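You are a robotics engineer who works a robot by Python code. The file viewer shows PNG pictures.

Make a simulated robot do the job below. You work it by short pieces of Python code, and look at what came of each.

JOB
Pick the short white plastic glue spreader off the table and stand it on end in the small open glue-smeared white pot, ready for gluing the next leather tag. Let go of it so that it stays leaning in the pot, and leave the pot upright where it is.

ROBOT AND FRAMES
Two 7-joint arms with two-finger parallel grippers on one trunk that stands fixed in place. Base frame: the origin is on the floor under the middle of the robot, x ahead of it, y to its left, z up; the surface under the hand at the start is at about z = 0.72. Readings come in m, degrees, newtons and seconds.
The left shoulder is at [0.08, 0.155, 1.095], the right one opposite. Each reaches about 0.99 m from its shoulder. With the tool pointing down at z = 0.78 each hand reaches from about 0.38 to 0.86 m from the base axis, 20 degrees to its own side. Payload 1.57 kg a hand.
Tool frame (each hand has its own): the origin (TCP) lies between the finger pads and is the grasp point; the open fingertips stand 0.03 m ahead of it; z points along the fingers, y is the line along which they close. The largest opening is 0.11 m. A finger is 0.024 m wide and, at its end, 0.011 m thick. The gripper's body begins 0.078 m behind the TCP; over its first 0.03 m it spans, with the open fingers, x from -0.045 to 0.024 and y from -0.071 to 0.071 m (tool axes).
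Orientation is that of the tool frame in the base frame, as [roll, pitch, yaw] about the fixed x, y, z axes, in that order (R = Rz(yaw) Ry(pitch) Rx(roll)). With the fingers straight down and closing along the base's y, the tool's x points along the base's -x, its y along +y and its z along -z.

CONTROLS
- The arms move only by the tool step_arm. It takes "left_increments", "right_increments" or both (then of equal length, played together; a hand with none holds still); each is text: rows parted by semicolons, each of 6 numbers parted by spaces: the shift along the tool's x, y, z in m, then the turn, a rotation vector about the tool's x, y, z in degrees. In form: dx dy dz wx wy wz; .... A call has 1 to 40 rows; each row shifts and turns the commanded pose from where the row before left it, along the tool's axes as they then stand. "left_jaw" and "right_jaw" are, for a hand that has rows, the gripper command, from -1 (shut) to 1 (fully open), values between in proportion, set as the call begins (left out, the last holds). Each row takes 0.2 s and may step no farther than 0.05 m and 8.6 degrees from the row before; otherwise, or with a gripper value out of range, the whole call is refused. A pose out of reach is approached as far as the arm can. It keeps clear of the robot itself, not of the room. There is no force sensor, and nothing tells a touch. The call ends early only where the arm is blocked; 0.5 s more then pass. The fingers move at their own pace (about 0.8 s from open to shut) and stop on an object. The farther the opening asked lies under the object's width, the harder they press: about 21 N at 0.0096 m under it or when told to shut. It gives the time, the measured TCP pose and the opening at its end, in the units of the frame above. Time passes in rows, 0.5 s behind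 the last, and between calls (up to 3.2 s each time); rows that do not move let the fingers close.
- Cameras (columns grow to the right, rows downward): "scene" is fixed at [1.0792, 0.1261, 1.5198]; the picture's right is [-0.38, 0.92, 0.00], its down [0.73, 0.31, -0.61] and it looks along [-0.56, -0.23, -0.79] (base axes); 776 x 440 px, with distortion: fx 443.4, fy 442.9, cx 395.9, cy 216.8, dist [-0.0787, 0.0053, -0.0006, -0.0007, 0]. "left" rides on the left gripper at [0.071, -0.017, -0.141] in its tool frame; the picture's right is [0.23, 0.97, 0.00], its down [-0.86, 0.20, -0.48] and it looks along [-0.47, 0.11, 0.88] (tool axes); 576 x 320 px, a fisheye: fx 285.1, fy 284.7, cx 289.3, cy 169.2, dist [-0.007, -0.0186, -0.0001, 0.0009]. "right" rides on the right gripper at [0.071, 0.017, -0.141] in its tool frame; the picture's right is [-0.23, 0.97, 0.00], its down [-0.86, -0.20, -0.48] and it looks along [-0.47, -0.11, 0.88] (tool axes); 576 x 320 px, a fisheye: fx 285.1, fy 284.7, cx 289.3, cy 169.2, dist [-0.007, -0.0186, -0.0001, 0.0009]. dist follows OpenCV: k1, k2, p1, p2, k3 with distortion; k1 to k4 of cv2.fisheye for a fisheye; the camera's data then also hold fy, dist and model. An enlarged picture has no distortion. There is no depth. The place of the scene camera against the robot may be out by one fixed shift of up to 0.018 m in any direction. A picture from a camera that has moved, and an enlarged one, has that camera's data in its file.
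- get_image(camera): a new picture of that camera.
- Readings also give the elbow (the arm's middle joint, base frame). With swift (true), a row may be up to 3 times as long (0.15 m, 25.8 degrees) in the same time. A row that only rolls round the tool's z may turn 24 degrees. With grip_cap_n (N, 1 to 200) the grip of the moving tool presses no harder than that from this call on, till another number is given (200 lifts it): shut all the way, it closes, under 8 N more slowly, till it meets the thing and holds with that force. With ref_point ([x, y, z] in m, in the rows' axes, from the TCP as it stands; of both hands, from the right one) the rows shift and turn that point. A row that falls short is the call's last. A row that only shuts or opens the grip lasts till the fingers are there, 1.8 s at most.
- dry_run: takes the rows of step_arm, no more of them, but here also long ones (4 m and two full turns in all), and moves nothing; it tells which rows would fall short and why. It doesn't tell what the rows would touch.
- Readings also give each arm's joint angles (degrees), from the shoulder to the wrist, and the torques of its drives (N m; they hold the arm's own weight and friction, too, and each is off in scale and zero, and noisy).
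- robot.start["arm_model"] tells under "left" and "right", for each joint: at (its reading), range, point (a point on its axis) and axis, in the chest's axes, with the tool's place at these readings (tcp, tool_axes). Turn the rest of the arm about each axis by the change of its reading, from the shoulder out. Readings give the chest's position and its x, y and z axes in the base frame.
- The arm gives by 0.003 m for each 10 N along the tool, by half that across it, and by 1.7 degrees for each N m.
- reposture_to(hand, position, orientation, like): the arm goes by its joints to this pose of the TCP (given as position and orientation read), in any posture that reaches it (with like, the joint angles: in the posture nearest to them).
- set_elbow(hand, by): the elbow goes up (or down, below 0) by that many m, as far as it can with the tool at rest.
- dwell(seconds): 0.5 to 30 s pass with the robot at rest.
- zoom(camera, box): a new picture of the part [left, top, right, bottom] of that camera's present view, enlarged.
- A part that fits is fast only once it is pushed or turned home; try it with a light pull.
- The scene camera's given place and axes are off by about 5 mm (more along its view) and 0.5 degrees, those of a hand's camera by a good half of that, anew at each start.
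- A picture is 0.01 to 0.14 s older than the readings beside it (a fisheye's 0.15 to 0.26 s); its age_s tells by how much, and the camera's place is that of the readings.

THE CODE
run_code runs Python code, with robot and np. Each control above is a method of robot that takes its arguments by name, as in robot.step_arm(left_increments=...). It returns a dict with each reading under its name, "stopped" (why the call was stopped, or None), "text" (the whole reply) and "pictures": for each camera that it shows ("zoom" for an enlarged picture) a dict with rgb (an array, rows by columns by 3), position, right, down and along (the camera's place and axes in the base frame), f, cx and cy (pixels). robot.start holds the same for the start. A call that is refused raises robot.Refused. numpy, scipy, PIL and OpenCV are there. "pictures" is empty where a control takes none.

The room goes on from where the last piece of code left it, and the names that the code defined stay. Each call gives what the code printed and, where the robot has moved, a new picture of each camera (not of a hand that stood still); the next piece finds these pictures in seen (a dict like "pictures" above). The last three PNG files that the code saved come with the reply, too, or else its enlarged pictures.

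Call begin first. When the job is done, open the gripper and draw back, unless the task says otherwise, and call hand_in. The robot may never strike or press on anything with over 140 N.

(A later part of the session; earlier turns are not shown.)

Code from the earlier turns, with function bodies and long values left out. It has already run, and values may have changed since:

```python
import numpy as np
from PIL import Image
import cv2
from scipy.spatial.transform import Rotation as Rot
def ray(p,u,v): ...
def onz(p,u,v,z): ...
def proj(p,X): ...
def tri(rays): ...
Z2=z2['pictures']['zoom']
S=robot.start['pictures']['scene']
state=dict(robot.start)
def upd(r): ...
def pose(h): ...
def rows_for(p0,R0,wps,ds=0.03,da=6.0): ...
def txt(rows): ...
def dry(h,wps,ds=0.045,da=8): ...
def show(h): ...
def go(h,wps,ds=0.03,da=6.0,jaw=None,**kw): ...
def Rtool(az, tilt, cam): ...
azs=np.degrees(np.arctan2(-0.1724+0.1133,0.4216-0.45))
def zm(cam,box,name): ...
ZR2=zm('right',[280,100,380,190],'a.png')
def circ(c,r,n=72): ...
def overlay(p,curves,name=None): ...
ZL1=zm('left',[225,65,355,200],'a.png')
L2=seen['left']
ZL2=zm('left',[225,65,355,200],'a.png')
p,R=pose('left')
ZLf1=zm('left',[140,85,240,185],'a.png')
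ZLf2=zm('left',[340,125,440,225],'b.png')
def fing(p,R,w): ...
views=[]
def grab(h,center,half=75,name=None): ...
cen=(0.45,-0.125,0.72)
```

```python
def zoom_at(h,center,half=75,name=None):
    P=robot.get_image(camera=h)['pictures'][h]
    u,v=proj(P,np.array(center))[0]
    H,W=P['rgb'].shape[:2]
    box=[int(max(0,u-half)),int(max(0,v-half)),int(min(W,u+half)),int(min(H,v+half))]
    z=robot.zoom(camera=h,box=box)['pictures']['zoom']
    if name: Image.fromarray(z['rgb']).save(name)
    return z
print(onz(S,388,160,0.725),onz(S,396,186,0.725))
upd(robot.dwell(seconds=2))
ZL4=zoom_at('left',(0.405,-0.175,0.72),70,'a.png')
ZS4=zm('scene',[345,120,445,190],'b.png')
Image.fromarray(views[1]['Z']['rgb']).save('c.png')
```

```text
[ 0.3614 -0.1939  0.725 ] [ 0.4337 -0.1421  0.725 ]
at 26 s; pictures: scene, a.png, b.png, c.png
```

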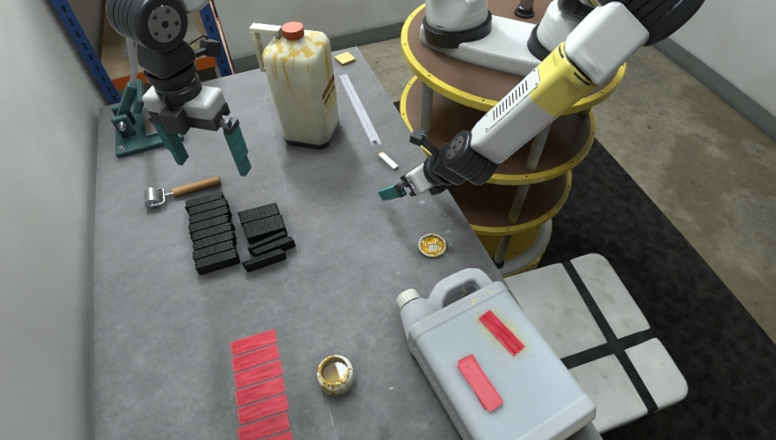

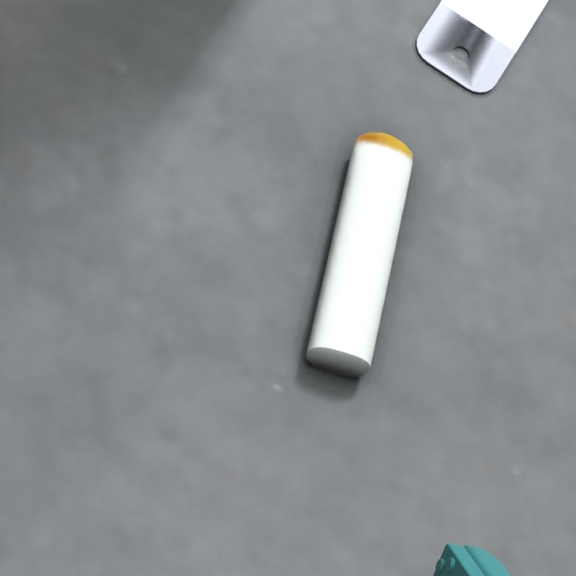

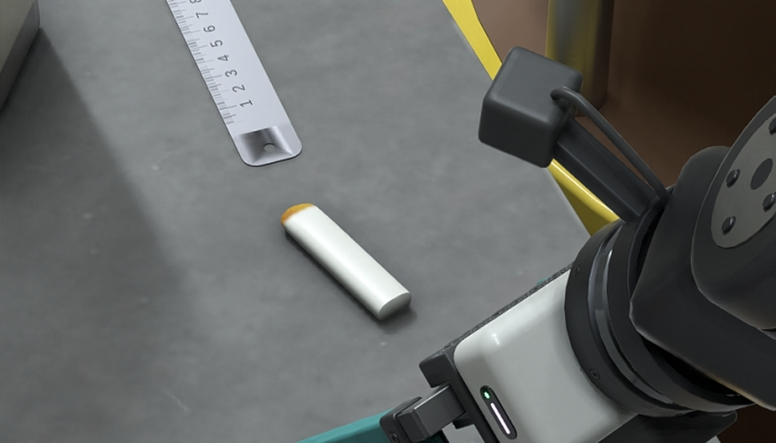

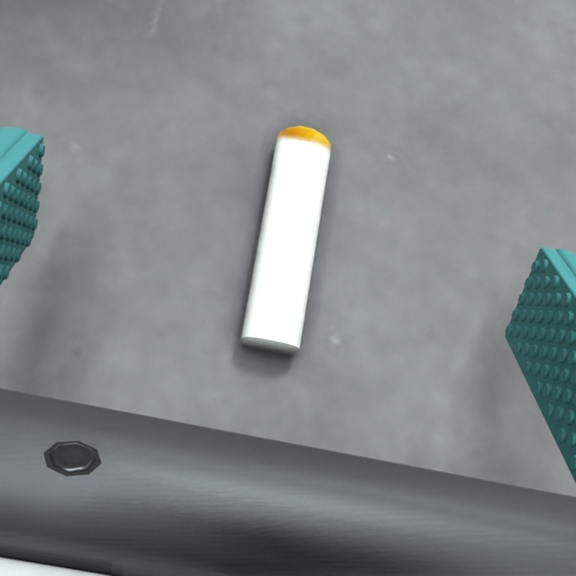

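```python
from scipy.optimize import least_squares
obs=[(ZL1,dict(A=(406,89),B=(314,329),C=(414,477),D=(10,84),E=(27,340))),
(ZL2,dict(A=(390,107),B=(326,307),C=(442,456),D=(31,91),E=(35,313))),
(views[1]['Z'],dict(A=(390,156),B=(335,339),D=(75,147),E=(79,351))),
(views[2]['Z'],dict(A=(302,142),B=(324,337),D=(26,261),E=(120,445))),
(views[3]['Z'],dict(A=(453,200),B=(320,363),D=(144,83))),
(views[4]['Z'],dict(A=(399,154),B=(337,347),C=(438,484),D=(71,143),E=(74,357))),
(ZL4,dict(A=(277,387)))]
for k in 'ABCDE':
    print(k,tri([ray(P,*o[k]) for P,o in obs if k in o]))
def corr(P,x):
    Q=dict(P);M=np.stack([P['right'],P['down'],P['along']],1)
    Q['position']=P['position']+M@x[:3]
    M2=M@Rot.from_rotvec(x[3:6]).as_matrix()
    Q['right'],Q['down'],Q['along']=M2.T
    return Q
names='ABCDE'
X0=np.array([tri([ray(P,*o[k]) for P,o in obs if k in o])[0] for k in names])
def res(x):
    r=[x[:3]/0.0025,x[3:6]/np.radians(0.3)]
    for i,(P,o) in enumerate(obs):
        e=x[17+6*i:23+6*i]
        r+= [e[:3]/0.0005,e[3:]/np.radians(0.1)]
        Q=corr(corr(P,x),e)
        for k,uv in o.items():
            j=names.index(k)
            r.append((proj(Q,[x[7+2*j],x[8+2*j],x[6]])[0]-uv)/1.5)
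    return np.concatenate(r)
x0=np.r_[np.zeros(6),0.72,X0[:,:2].ravel(),np.zeros(6*len(obs))]
sol=least_squares(res,x0,x_scale=0.001)
xc=sol.x;cov=np.linalg.inv(sol.jac.T@sol.jac)
print(sol.cost,xc[:3],np.degrees(xc[3:6]),'table z',xc[6],np.sqrt(np.diag(cov))[:7])
Q=corr(ZL4,xc);zt=xc[6]
bl,br,tp=onz(Q,307,356,zt+0.0048),onz(Q,371,367,zt+0.0048),onz(Q,386,137,zt+0.006)
print(bl,br,tp,np.linalg.norm(bl-br))
gl,gr=onz(Q,355,143,zt+0.0052),onz(Q,413,156,zt+0.0052)
b=(bl+br)/2;g=(gl+gr)/2;print(b,g,np.degrees(np.arctan2(*(g-b)[[1,0]])))
```

```text
A (array([ 0.4088, -0.1586,  0.7225]), [0.0014, 0.0017, 0.0005, 0.0007, 0.0009, 0.0005, 0.0004])
B (array([ 0.4419, -0.1085,  0.7215]), [0.0015, 0.0017, 0.0006, 0.0008, 0.0007, 0.0005])
C (array([ 0.4245, -0.0655,  0.7192]), [0.0016, 0.0016, 0.0005])
D (array([ 0.4978, -0.1802,  0.7216]), [0.0011, 0.0013, 0.0005, 0.0007, 0.0004, 0.0006])
E (array([ 0.5102, -0.1223,  0.7209]), [0.0014, 0.0011, 0.0004, 0.001, 0.0006])
7.723190614518642 [-0.0008  0.0016 -0.0013] [-0.1062  0.0165 -0.0443] table z 0.7205757542295562 [0.0014 0.0015 0.0021 0.004  0.0041 0.005  0.0015]
[ 0.4008 -0.1624  0.7254] [ 0.3854 -0.1563  0.7254] [ 0.3621 -0.2167  0.7266] 0.01654963490841664
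[ 0.3931 -0.1594  0.7254] [ 0.3632 -0.2138  0.7258] -118.7898570152782
at 26 s; pictures: none, as the robot has not moved
```

```python
show('left')
def graspose(b,az,t,c,hc):
    R=Rtool(az,t,1);s=np.array([np.cos(np.radians(az)),np.sin(np.radians(az)),0])
    C=np.array([b[0],b[1],zt+hc])+c*s
    return C-R@np.array([-0.012,0,0.03]),R
azs=-118.5
pg,Rg=graspose(b,azs,53,0.009,0.0012);print(pg)
w=[(pg+[0,0,0.022],Rg)]
dry('left',w+[(pg,Rg)])
r=go('left',w,ds=0.015,da=3,jaw=-0.2)
upd(robot.dwell(seconds=0.6));show('left')
ZL5=zoom_at('left',(0.385,-0.175,0.725),70,'a.png')
```

```text
left [0.4665, -0.0991, 0.7863] [179.8, -40.1, -115.5] w 0.1099 q [8.4, 60.4, 24.8, 110.3, 16.3, 27.0, 57.6] elbow [0.437, 0.2167, 1.2496]
[ 0.3968 -0.1526  0.7494]
3 every row is in reach
left [0.3942, -0.154, 0.7685] [-179.9, -53.3, -118.7] w 0.0436 q [14.2, 72.0, 33.5, 113.8, 18.6, 22.9, 49.4] elbow [0.4568, 0.2412, 1.1703]
 err [-0.0026 -0.0014 -0.0029] [ 0.06   -0.3001 -0.1197]
left [0.3943, -0.154, 0.769] [-179.8, -53.3, -118.8] w 0.0436 q [14.2, 71.9, 33.6, 113.9, 18.6, 22.9, 49.3] elbow [0.4568, 0.2412, 1.1703]
at 28 s; pictures: scene, left, a.png
```

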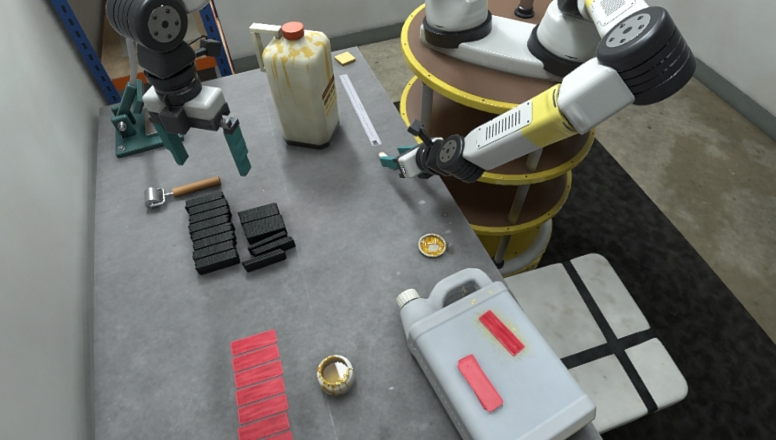

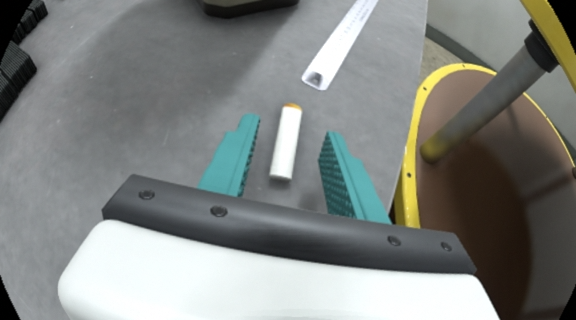

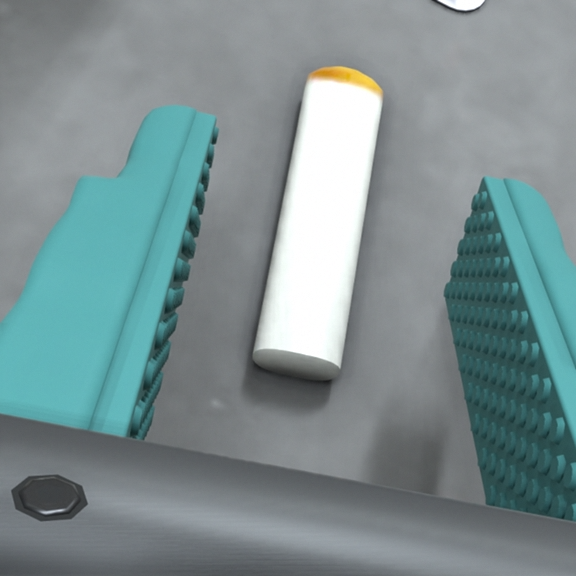

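```python
Q=corr(ZL5,xc);Q4=corr(ZL4,xc)
print(tri([ray(Q,253,357),ray(Q4,307,356)]),tri([ray(Q,341,371),ray(Q4,371,367)]))
print('spotA',onz(Q,217,403,zt),xc[7:9])
bl,br=onz(Q,253,357,zt+0.0048),onz(Q,341,371,zt+0.0048)
gl,gr=onz(Q,307,78,zt+0.0052),onz(Q,383,94,zt+0.0052)
b=(bl+br)/2;g=(gl+gr)/2;print(b,g,np.degrees(np.arctan2(*(g-b)[[1,0]])),np.linalg.norm(bl-br))
p,R=pose('left')
overlay(Q,fing(p,R,state['left_width']),'b.png')
azs=float(np.degrees(np.arctan2(*(g-b)[[1,0]])))
pg,Rg=graspose(b,azs,53,0.009,0.0012);print(pg)
r=go('left',[(pg+[0,0,0.006],Rg)],ds=0.005,da=2)
upd(robot.dwell(seconds=0.6));show('left')
ZL6=zoom_at('left',(0.385,-0.175,0.725),70,'a.png')
ZS6=zm('scene',[360,135,430,185],'c.png')
```

```text
(array([ 0.3959, -0.1668,  0.7146]), [0.0001, 0.0001]) (array([ 0.3822, -0.1581,  0.7196]), [0.0006, 0.0006])
spotA [ 0.4065 -0.1579  0.7206] [ 0.4092 -0.1575]
[ 0.3912 -0.1593  0.7254] [ 0.3608 -0.214   0.7258] -119.02706287820118 0.016220197829397213
[ 0.3949 -0.1525  0.7494]
left [0.3964, -0.1529, 0.7569] [-179.6, -52.7, -119.4] w 0.0436 q [13.5, 73.1, 32.5, 112.6, 18.0, 23.1, 48.8] elbow [0.4595, 0.2365, 1.1681]
 err [ 0.0015 -0.0004  0.0015] [-0.1027  0.2992 -0.2263]
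left [0.3963, -0.153, 0.757] [-179.7, -52.7, -119.4] w 0.0436 q [13.5, 73.1, 32.5, 112.6, 18.0, 23.0, 48.8] elbow [0.4595, 0.2365, 1.1681]
at 30 s; pictures: scene, left, b.png, a.png, c.png
```

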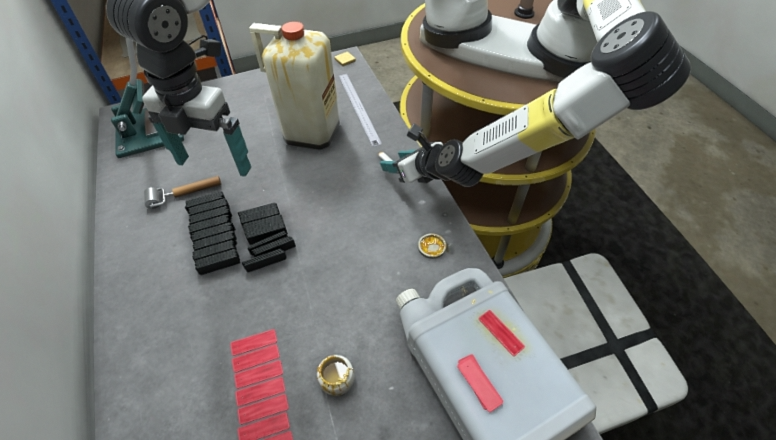

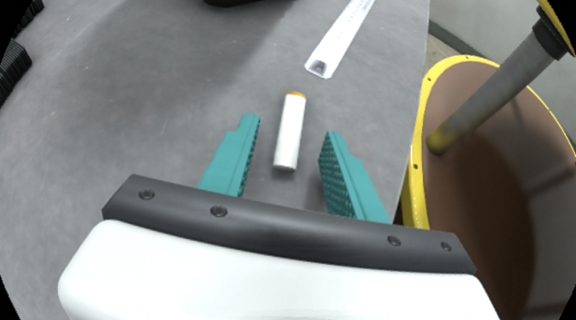

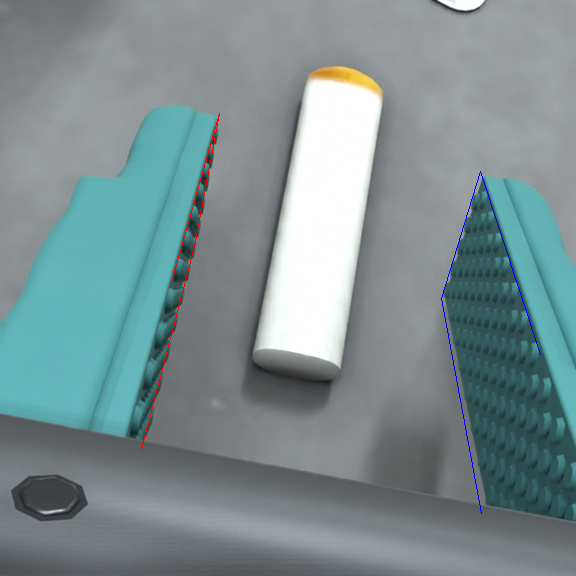

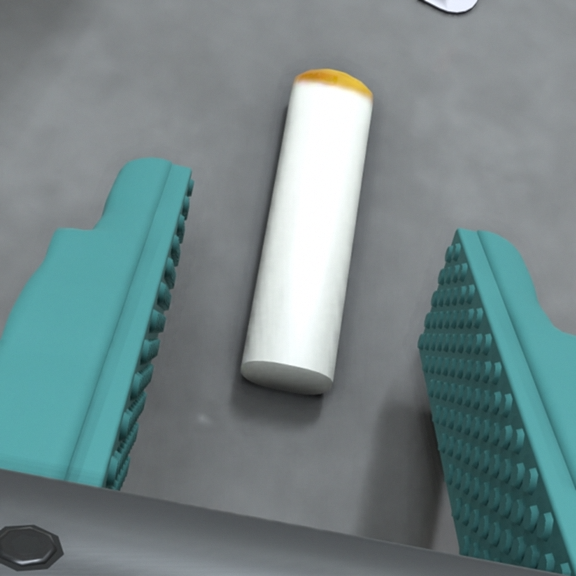

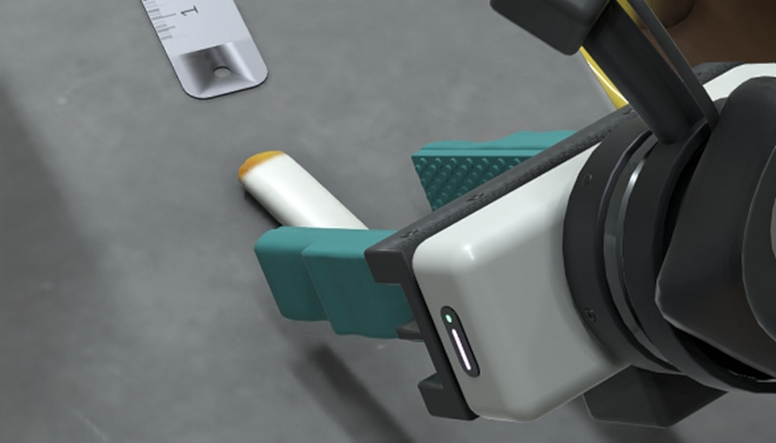

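```python
def rel(h,d,n=2,jaw=None,rot=None,**kw):
    p,R=pose(h)
    rv=np.zeros(3) if rot is None else R.T@np.array(rot,float)
    rows=[];Rc=R.copy()
    for i in range(n):
        rows.append(list(Rc.T@(np.array(d,float)/n))+list(rv/n));Rc=Rc@Rot.from_rotvec(np.radians(rv/n)).as_matrix()
    a={h+'_increments':txt(rows)}
    if jaw is not None:a[h+'_jaw']=jaw
    r=upd(robot.step_arm(**a,**kw))
    if r['stopped']:print('STOPPED',r['stopped'])
    upd(robot.dwell(seconds=0.5));show(h);print('  torques',state[h+'_joint torques'])
    return r
Q=corr(ZL6,xc)
bl,br=onz(Q,242,370,zt+0.0048),onz(Q,333,385,zt+0.0048);b=(bl+br)/2
p,R=pose('left');C=p+R@np.array([-0.012,0,0.03]);s=np.array([np.cos(np.radians(azs)),np.sin(np.radians(azs)),0]);lat=np.cross([0,0,1],s)
print(b,'corner along',(C-b)@s,'lat',(C-b)@lat,'h',C[2]-zt)
rel('left',np.array([0,0,-0.004])-lat*((C-b)@lat)*0.7)
ZL7=zoom_at('left',(0.385,-0.175,0.725),70,'a.png')
ZS7=zm('scene',[360,135,430,185],'c.png')
```

```text
[ 0.3928 -0.1585  0.7254] corner along 0.010110862699225722 lat 0.00047200388294121675 h 0.008699161194385296
left [0.3955, -0.1521, 0.7535] [-179.7, -52.7, -119.4] w 0.0436 q [13.6, 73.5, 32.3, 112.4, 17.9, 23.0, 48.6] elbow [0.4579, 0.2369, 1.1607]
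  torques [-3.4, -22.84, 4.79, 0.59, 0.54, 0.54, -0.09]
at 31 s; pictures: scene, left, a.png, c.png
```

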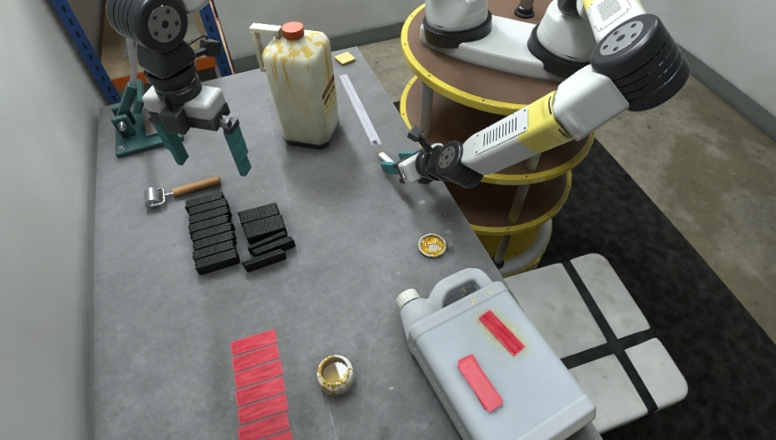

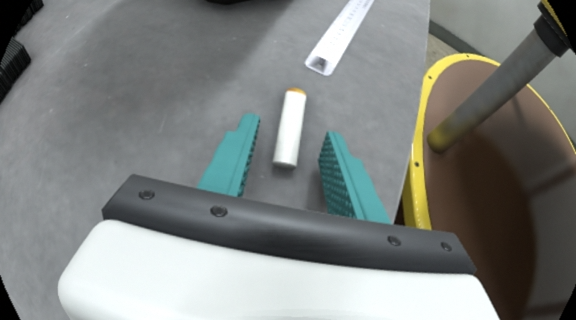

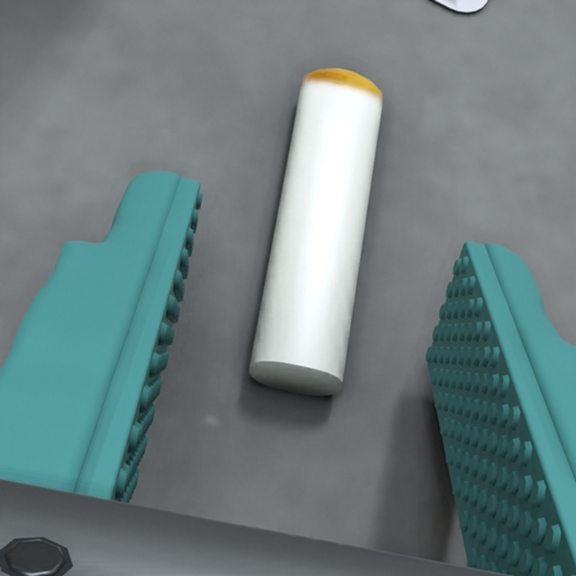

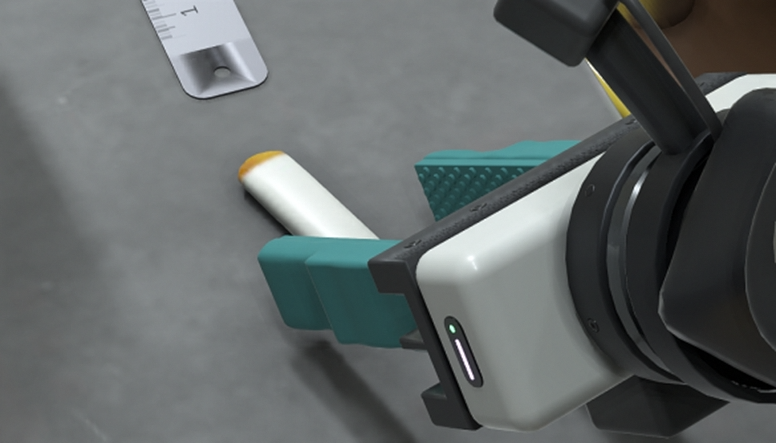

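```python
rel('left',np.array([0,0,-0.004]))
ZL8=zoom_at('left',(0.385,-0.175,0.725),70,'a.png')
ZS8=zm('scene',[360,135,430,185],'c.png')
p,R=pose('left');C=p+R@np.array([-0.012,0,0.03]);print('corner along',(C-b)@s,'lat',(C-b)@lat,'h',C[2]-zt)
```

```text
left [0.3939, -0.151, 0.7493] [-179.7, -52.7, -119.4] w 0.0436 q [13.7, 74.1, 32.1, 112.1, 17.7, 22.9, 48.2] elbow [0.4595, 0.2369, 1.1569]
  torques [-3.3, -22.92, 4.54, 0.98, 0.54, 0.5, -0.07]
corner along 0.00952661590040198 lat -0.002596978958011838 h 0.0009991611943852563
at 32 s; pictures: scene, left, a.png, c.png
```

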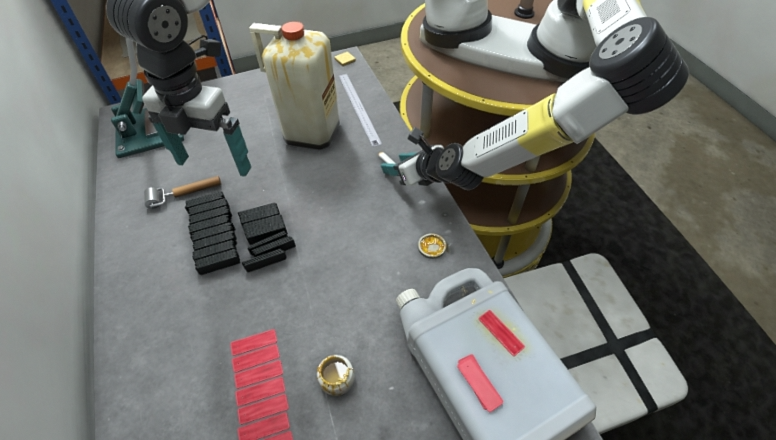

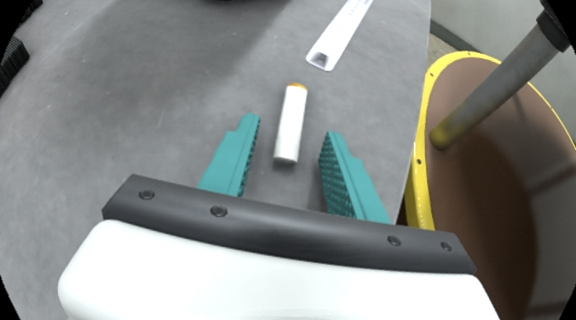

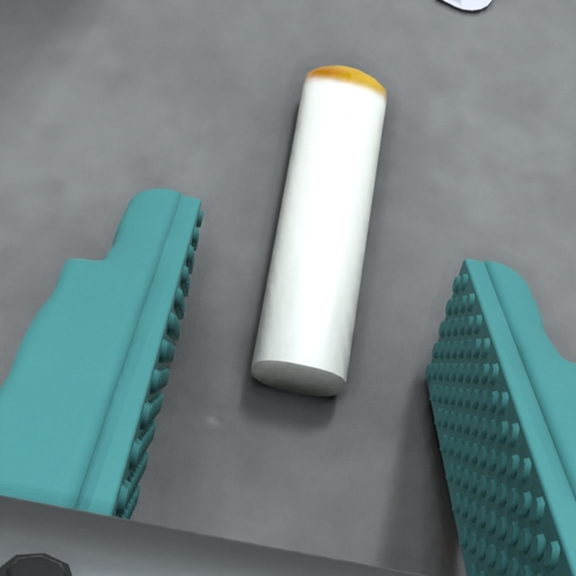

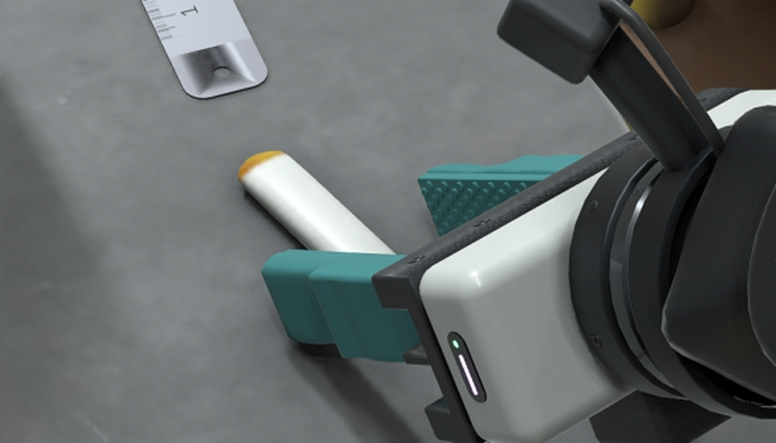

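```python
Q=corr(ZL8,xc)
bl,br=onz(Q,252,370,zt+0.0048),onz(Q,347,386,zt+0.0048);b=(bl+br)/2
print('corner along',(C-b)@s,'lat',(C-b)@lat)
r=upd(robot.step_arm(left_increments='0 0 0 0 0 0',left_jaw=-1,grip_cap_n=12))
upd(robot.dwell(seconds=1.0));show('left')
ZL9=zoom_at('left',(0.385,-0.175,0.725),70,'a.png')
ZS9=zm('scene',[360,135,430,185],'c.png')
```

```text
corner along 0.008382048883772322 lat -0.001046465865626674
left [0.394, -0.1513, 0.7496] [180.0, -52.9, -119.0] w 0.0155 q [13.8, 74.2, 32.1, 111.9, 17.8, 23.2, 48.2] elbow [0.4596, 0.2375, 1.1588]
at 35 s; pictures: scene, left, a.png, c.png
```

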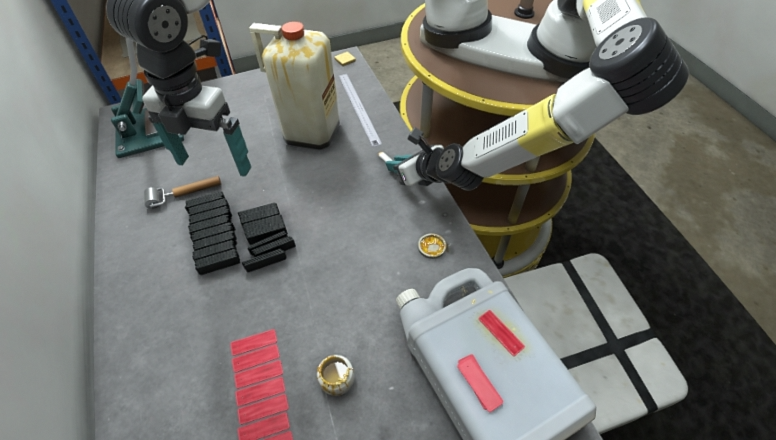

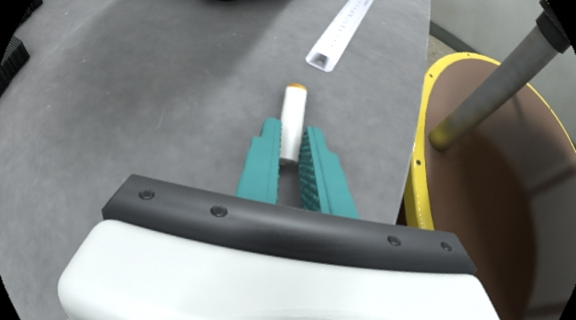

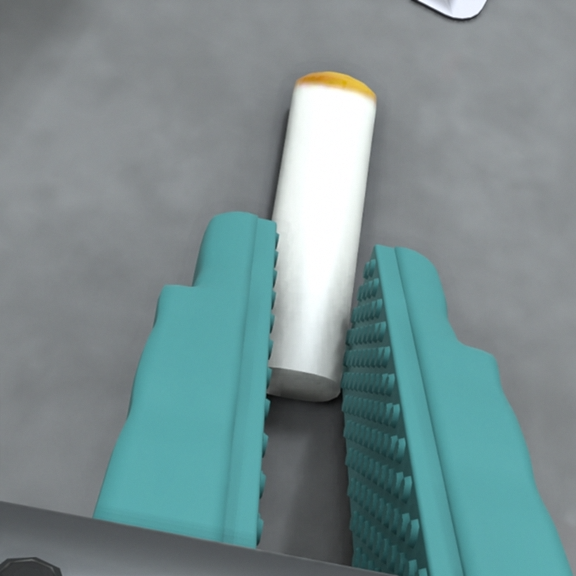

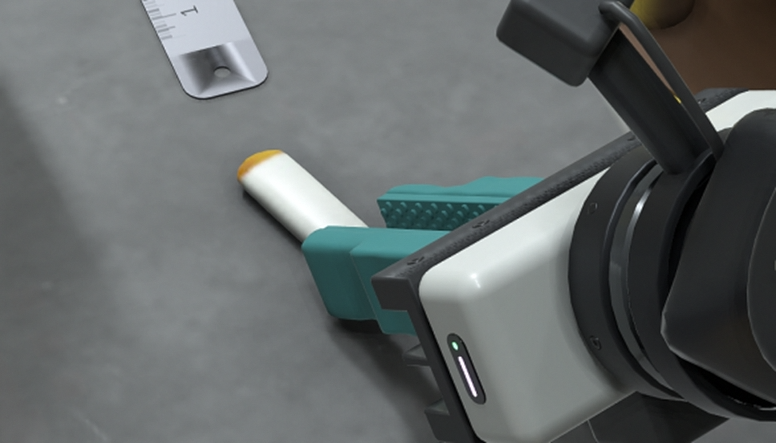

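```python
p,R=pose('left');Q=corr(ZL9,xc)
butt_w=onz(Q,302,384,zt+0.0048);tip_w=onz(Q,337,74,zt+0.0055);tip_w[2]=zt+0.0048
butt_t=R.T@(butt_w-p);tip_t=R.T@(tip_w-p);print(butt_t,tip_t,np.linalg.norm(tip_t-butt_t))
FB=[225,60,355,190]
H0=zm('left',FB,'b.png')
rel('left',[0,0,0.025],n=5)
H1=zm('left',FB,'a.png')
```

```text
[-0.0148 -0.0004  0.0206] [ 0.0249 -0.0029  0.073 ] 0.06582955088351443
left [0.3944, -0.1528, 0.7735] [180.0, -52.9, -119.2] w 0.0155 q [14.3, 71.3, 33.9, 114.0, 16.8, 23.4, 51.3] elbow [0.4569, 0.2438, 1.1791]
  torques [-3.29, -22.21, 4.82, 0.29, 0.56, 0.45, -0.13]
at 37 s; pictures: scene, left, b.png, a.png
```

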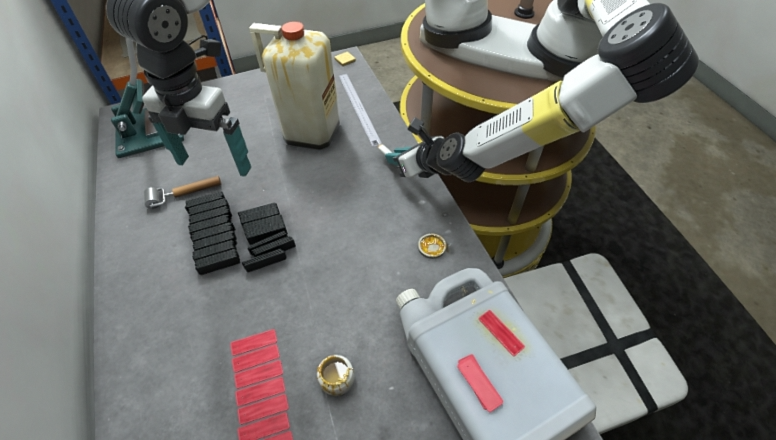

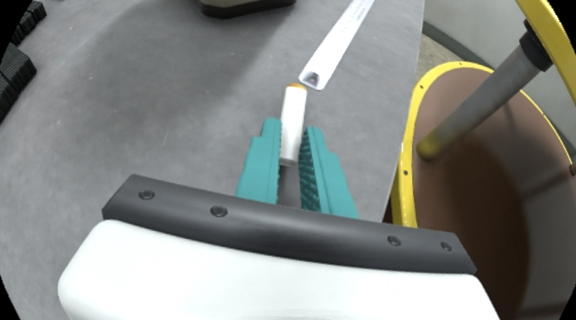

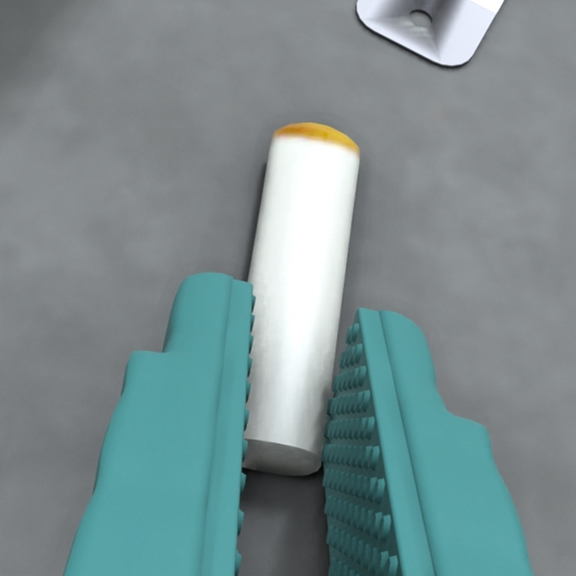

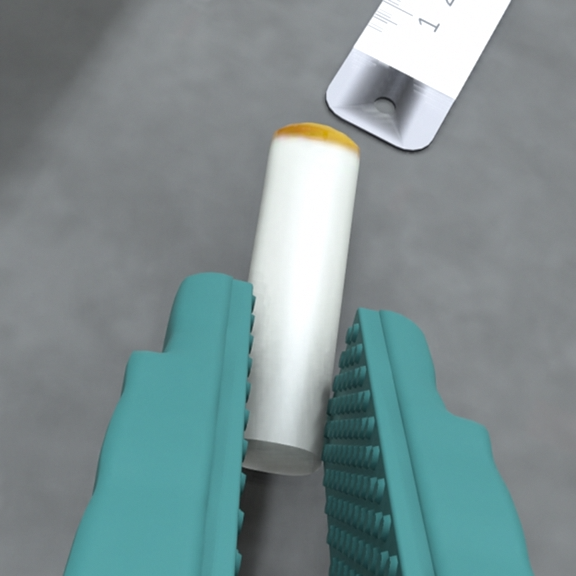

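```python
AZ=10
w=[((0.41,-0.14,0.85),Rtool(azs,45,1)),((0.54,-0.08,0.92),Rtool(-135,15,1)),((0.68,-0.07,0.93),Rtool(-175,0,1)),((0.82,-0.08,0.90),Rtool(AZ,45,-1))]
dry('left',w+[((0.87,-0.067,0.80),Rtool(AZ,50,-1))])
r=go('left',w[:3],ds=0.02,da=4)
H2=zm('left',FB,'a.png')
```

```text
22 every row is in reach
left [0.6812, -0.0677, 0.9318] [179.9, 0.2, -175.0] w 0.0155 q [-14.0, 54.1, 13.4, 71.4, -22.5, 61.0, 39.4] elbow [0.4071, 0.0934, 1.3059]
 err [0.0012 0.0023 0.0018] [0.1    0.2    0.0002]
at 42 s; pictures: scene, left, a.png
```

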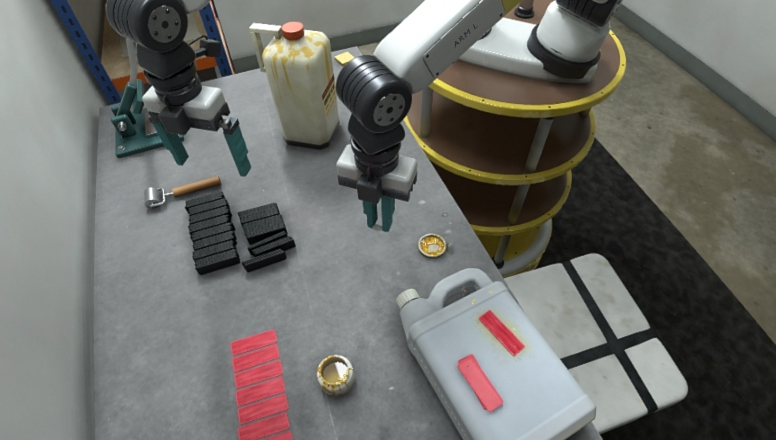

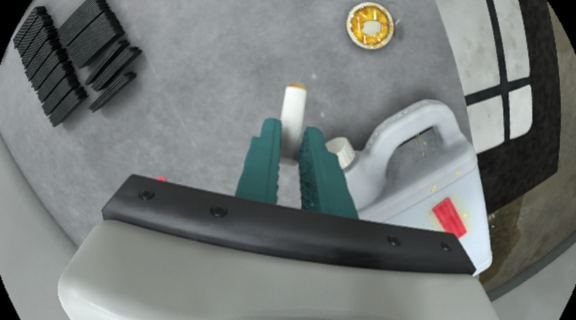

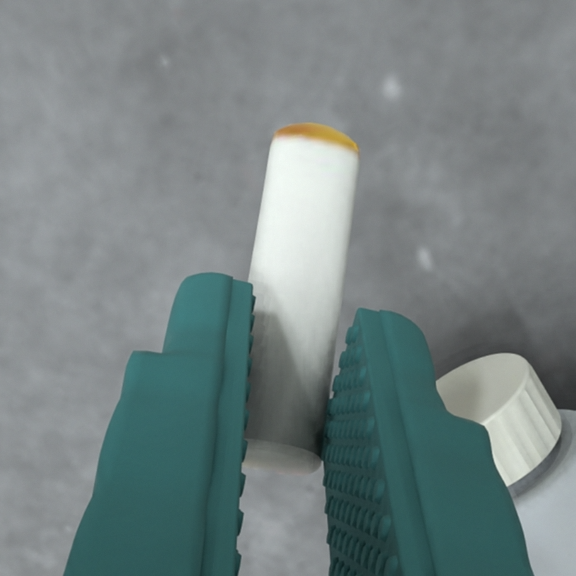

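```python
potc=np.array([0.8985,-0.062,0.76])
pv=[]
for i,w in enumerate([((0.80,-0.05,0.93),Rtool(10,22,-1)),((0.83,-0.12,0.88),Rtool(15,40,-1)),((0.865,-0.068,0.875),Rtool(AZ,45,-1))]):
    dry('left',[w])
    go('left',[w],ds=0.02,da=4)
    pv.append(grab('left',potc,55,'v%d.png'%i))
```

```text
3 every row is in reach
left [0.8005, -0.0505, 0.9283] [179.8, 22.0, -170.0] w 0.0155 q [-18.6, 59.2, 3.0, 62.9, -31.4, 45.6, 48.0] elbow [0.415, 0.0687, 1.2783]
 err [ 0.0005 -0.0005 -0.0017] [ 0.2  0.  -0. ]
3 every row is in reach
left [0.8299, -0.1197, 0.8777] [-179.6, 39.6, -165.0] w 0.0152 q [-33.5, 69.7, -13.7, 60.2, -43.3, 32.4, 76.7] elbow [0.4044, -0.0302, 1.2262]
 err [-0.0001  0.0003 -0.0023] [-0.4    -0.4     0.0014]
2 every row is in reach
left [0.8648, -0.0659, 0.8761] [179.9, 45.2, -169.5] w 0.0152 q [-31.8, 69.7, -20.3, 63.9, -48.1, 20.6, 78.6] elbow [0.4112, -0.0139, 1.2267]
 err [-0.0002  0.0021  0.0011] [0.4542 0.1997 0.3531]
at 49 s; pictures: scene, left, v0.png, v1.png, v2.png
```

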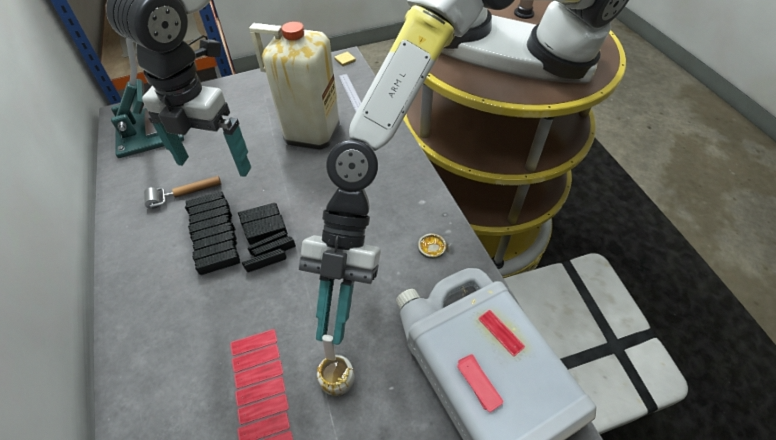

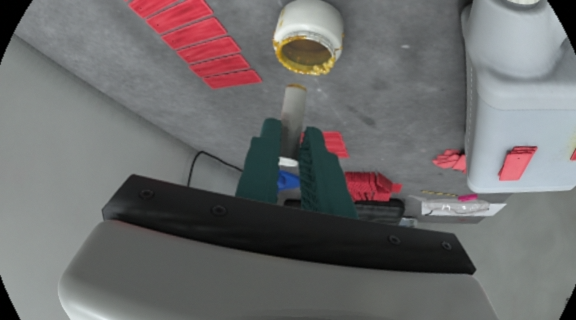

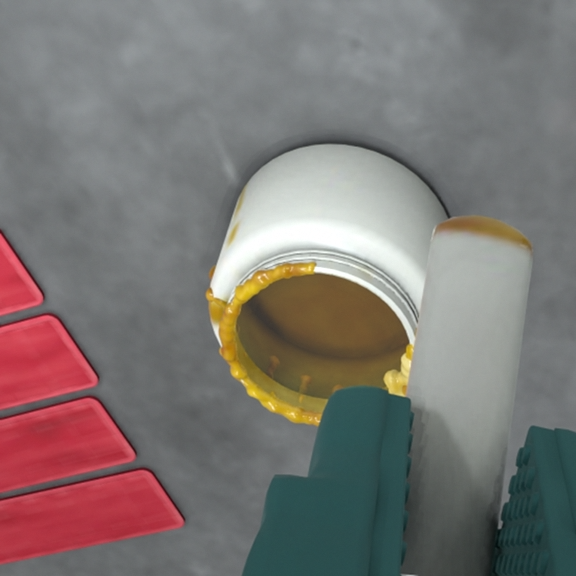

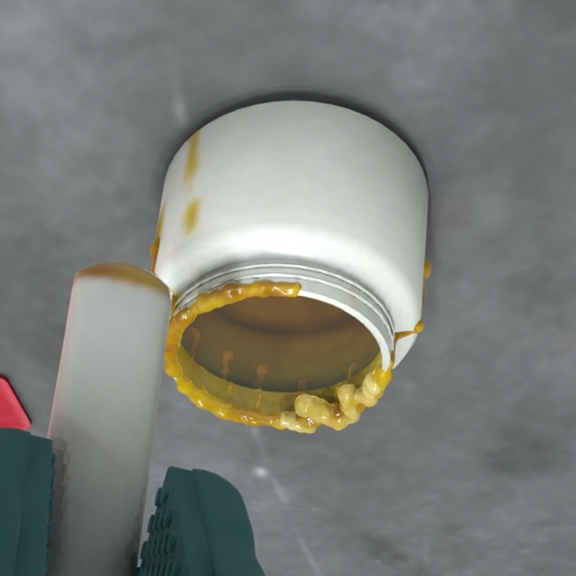

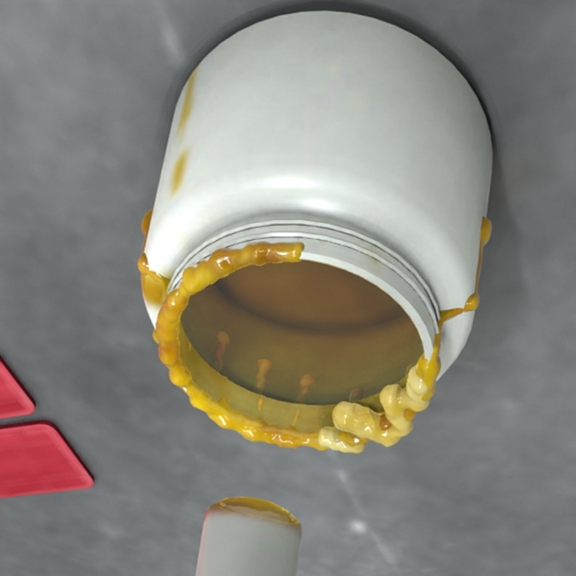

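```python
V=[corr(v['Z'],xc) for v in pv]
print('bead end',tri([ray(V[0],311,268),ray(V[1],295,289),ray(V[2],299,252)]))
print('blob',tri([ray(V[0],392,378),ray(V[1],303,404),ray(V[2],343,414)]))
print('drip',tri([ray(V[1],420,326),ray(V[2],472,301)]))
print('spot',tri([ray(V[0],233,232),ray(V[1],191,216),ray(V[2],179,172)]))
print('tablespot',tri([ray(V[1],260,471),ray(V[2],359,526)]))
print('red corner',tri([ray(V[0],184,523),ray(V[2],94,485)]))
# fit circles
def fitcirc(data,x0):
    def f(x):
        r=[]
        for P,pts in data:
            c=proj(P,circ(x[:3],x[3],720))
            for q in pts: r.append(np.min(np.linalg.norm(c-q,axis=1)))
        return r
    s_=least_squares(f,x0,x_scale=0.001,diff_step=1e-4);return s_.x,np.sqrt(2*s_.cost/len(s_.fun))
rim=[(V[0],[(330,274),(370,289),(400,320),(238,320),(243,352),(270,385),(300,400)]),
     (V[1],[(310,297),(345,312),(375,340),(382,358),(181,340),(195,315),(240,299)]),
     (V[2],[(310,260),(360,275),(400,305),(422,345),(181,320),(205,285),(260,263)])]
print('rim',fitcirc(rim,[0.898,-0.062,0.772,0.021]))
base=[(V[0],[(330,144),(290,151),(260,168),(380,152),(420,180)]),(V[1],[(290,100),(240,108),(200,128),(350,108),(400,138)]),(V[2],[(325,11),(270,19),(220,43),(380,19),(440,54)])]
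print('base',fitcirc(base,[0.898,-0.062,0.728,0.029]))
ZS10=zm('scene',[290,320,390,405],'a.png')
```

```text
bead end (array([ 0.8835, -0.0657,  0.7658]), [0.0006, 0.0006, 0.0004])
blob (array([ 0.9127, -0.0403,  0.7655]), [0.0072, 0.004, 0.0033])
drip (array([ 0.8898, -0.0306,  0.755 ]), [0.0001, 0.0001])
spot (array([ 0.8952, -0.0857,  0.7482]), [0.001, 0.0009, 0.0004])
tablespot (array([1.0204, 0.0051, 0.7152]), [0.0001, 0.0001])
red corner (array([ 1.0293, -0.0702,  0.7251]), [0.0002, 0.0002])
rim (array([ 0.9028, -0.0567,  0.7671,  0.0212]), np.float64(3.418892773736191))
base (array([ 0.9037, -0.0571,  0.7237,  0.03  ]), np.float64(2.113369995308233))
at 49 s; pictures: a.png
```

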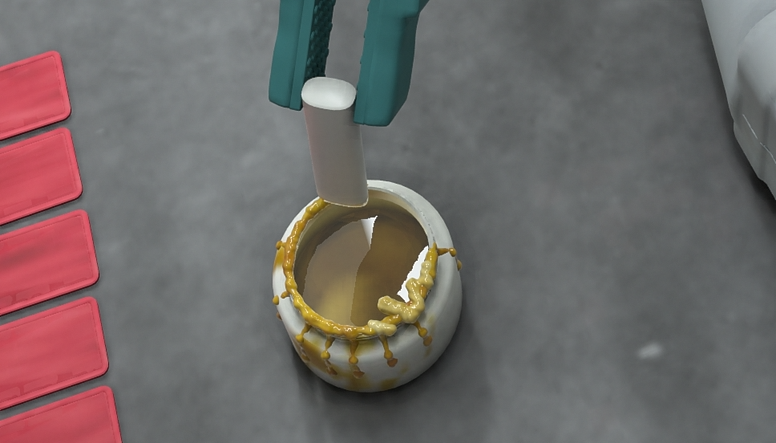

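```python
pc=np.array([0.9033,-0.057])
def oncyl(P,u,v,r,c=pc):
    o,d=ray(P,u,v);a=d[:2]@d[:2];bq=2*(o[:2]-c)@d[:2];cq=(o[:2]-c)@(o[:2]-c)-r*r
    t=(-bq+np.sqrt(bq*bq-4*a*cq))/(2*a);return o+t*d
for rr in (0.0212,0.024,0.028):
    print(rr,[oncyl(V[0],330,357,rr)[2],oncyl(V[1],280,332,rr)[2],oncyl(V[2],305,328,rr)[2],oncyl(ZR2,255,392,rr,np.array([0.8985,-0.062]))[2]-0.01],'upper',oncyl(V[1],280,391,rr)[2],oncyl(V[2],300,403,rr)[2],
      'scene',oncyl(Z2,378,138,rr,onz(Z2,358,190,0.766)[:2])[2])
p,R=pose('left')
print('tip',p+R@tip_t,'butt',p+R@butt_t)
H3=zm('left',FB,'a.png')
```

```text
0.0212 [np.float64(0.7449436253110023), np.float64(0.7443736075834023), np.float64(0.7439859854997952), np.float64(0.7437264407787831)] upper 0.7611991702200389 0.761684542169121 scene 0.7470957870134868
0.024 [np.float64(0.7415421547510685), np.float64(0.742239058573174), np.float64(0.7415851053177529), np.float64(0.7394304567350307)] upper 0.7592460392865501 0.7595070924086105 scene 0.738755227532266
0.028 [np.float64(0.7366982094520969), np.float64(0.7391900352902847), np.float64(0.7381557718070175), np.float64(0.7333476402317185)] upper 0.7564562547531183 0.7563998324675444 scene 0.7271314526199226
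tip [ 0.8988 -0.0624  0.8067] butt [ 0.8893 -0.0617  0.8718]
at 49 s; pictures: a.png
```

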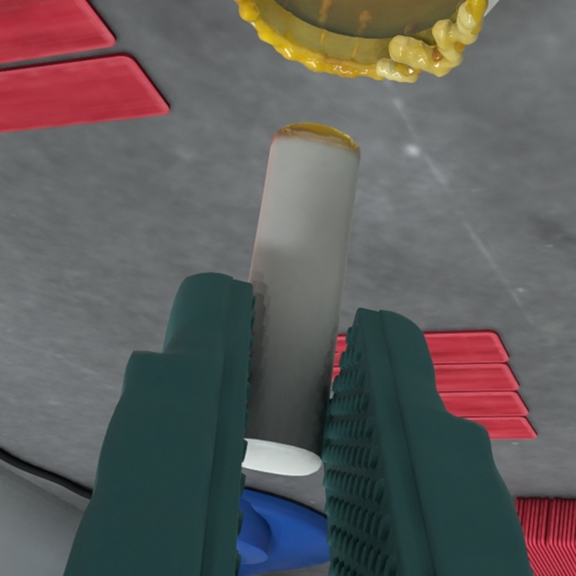

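```python
off=np.r_[pc,0.766]-onz(Z2,358,190,0.766);print(off)
def sc(P):
    Q=dict(P);Q['position']=P['position']+off;return Q
print(proj(sc(ZS10),np.array([p+R@tip_t,p+R@butt_t])))
def tipw():
    p,R=pose('left');return p+R@tip_t
hd=np.array([np.cos(np.radians(AZ)),np.sin(np.radians(AZ)),0])
SB=[295,330,385,405]
def look():
    global Hh,Sz
    p,R=pose('left');print('tip',p+R@tip_t,'butt',p+R@butt_t)
    Hh=zm('left',[215,40,375,190],'a.png');Sz=zm('scene',SB,'b.png')
tgt=np.r_[pc,0.777]+0.002*hd
rel('left',tgt-tipw(),n=6)
look()
p,R=pose('left')
overlay(sc(Sz),[circ([*pc,0.766],0.0212),np.array([p+R@tip_t,p+R@butt_t])],'b.png')
overlay(corr(Hh,xc),[circ([*pc,0.766],0.0212),np.array([p+R@tip_t,p+R@butt_t])],'a.png')
```

```text
[0.0103 0.0074 0.    ]
[[340.372  199.0855]
 [331.5963  96.0068]]
left [0.8709, -0.0643, 0.8481] [179.9, 45.2, -169.4] w 0.0152 q [-31.1, 73.4, -21.3, 61.3, -47.9, 19.3, 79.7] elbow [0.414, -0.0168, 1.1992]
  torques [-3.92, -31.39, -2.36, -9.04, -0.32, -0.11, -0.1]
tip [ 0.9051 -0.0607  0.779 ] butt [ 0.8956 -0.06    0.8441]
at 51 s; pictures: scene, left, b.png, a.png
```

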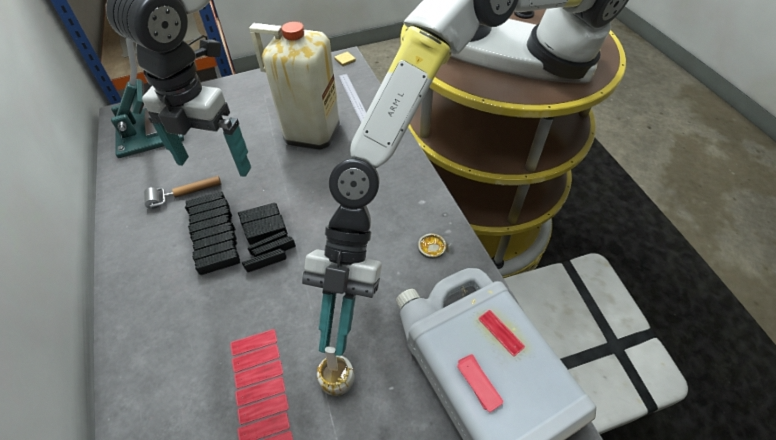

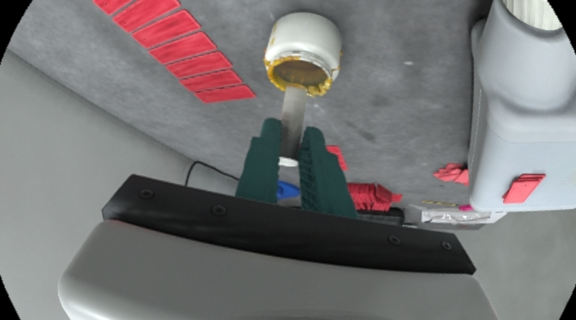

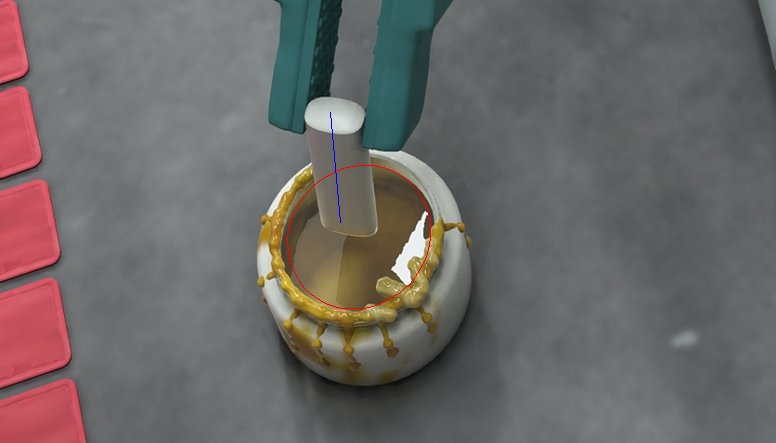

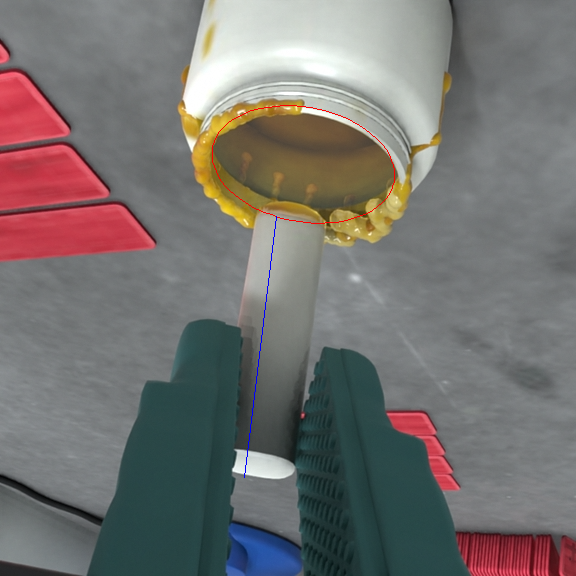

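```python
Q=corr(ZL9,xc);M=np.stack([Q['right'],Q['down'],Q['along']],1)
tip_c=M.T@(tip_w-Q['position']);butt_c=M.T@(butt_w-Q['position'])
def look():
    global Hh,Sz,Hf
    Hf=zm('left',FB,'c.png')
    d=cv2.phaseCorrelate(np.float32(H3['rgb'][100:260,240:390].mean(2)),np.float32(Hf['rgb'][100:260,240:390].mean(2)))
    Hh=zm('left',[215,30,385,190],'a.png');Sz=zm('scene',SB,'b.png')
    Q=corr(Hh,xc);M=np.stack([Q['right'],Q['down'],Q['along']],1)
    p,R=pose('left');print('tip',p+R@tip_t,'cam tip',Q['position']+M@tip_c,'butt',Q['position']+M@butt_c)
rel('left',[0,0,-0.027],n=9)
look()
```

```text
left [0.8708, -0.0633, 0.822] [179.9, 45.2, -169.4] w 0.0152 q [-31.2, 76.6, -22.9, 59.8, -47.7, 17.9, 81.5] elbow [0.4224, -0.0244, 1.1821]
  torques [-4.06, -31.31, -2.38, -8.45, -0.35, -0.09, -0.1]
tip [ 0.905  -0.0597  0.7529] cam tip [ 0.9036 -0.0584  0.75  ] butt [ 0.894  -0.0576  0.8151]
at 54 s; pictures: scene, left, c.png, a.png, b.png
```

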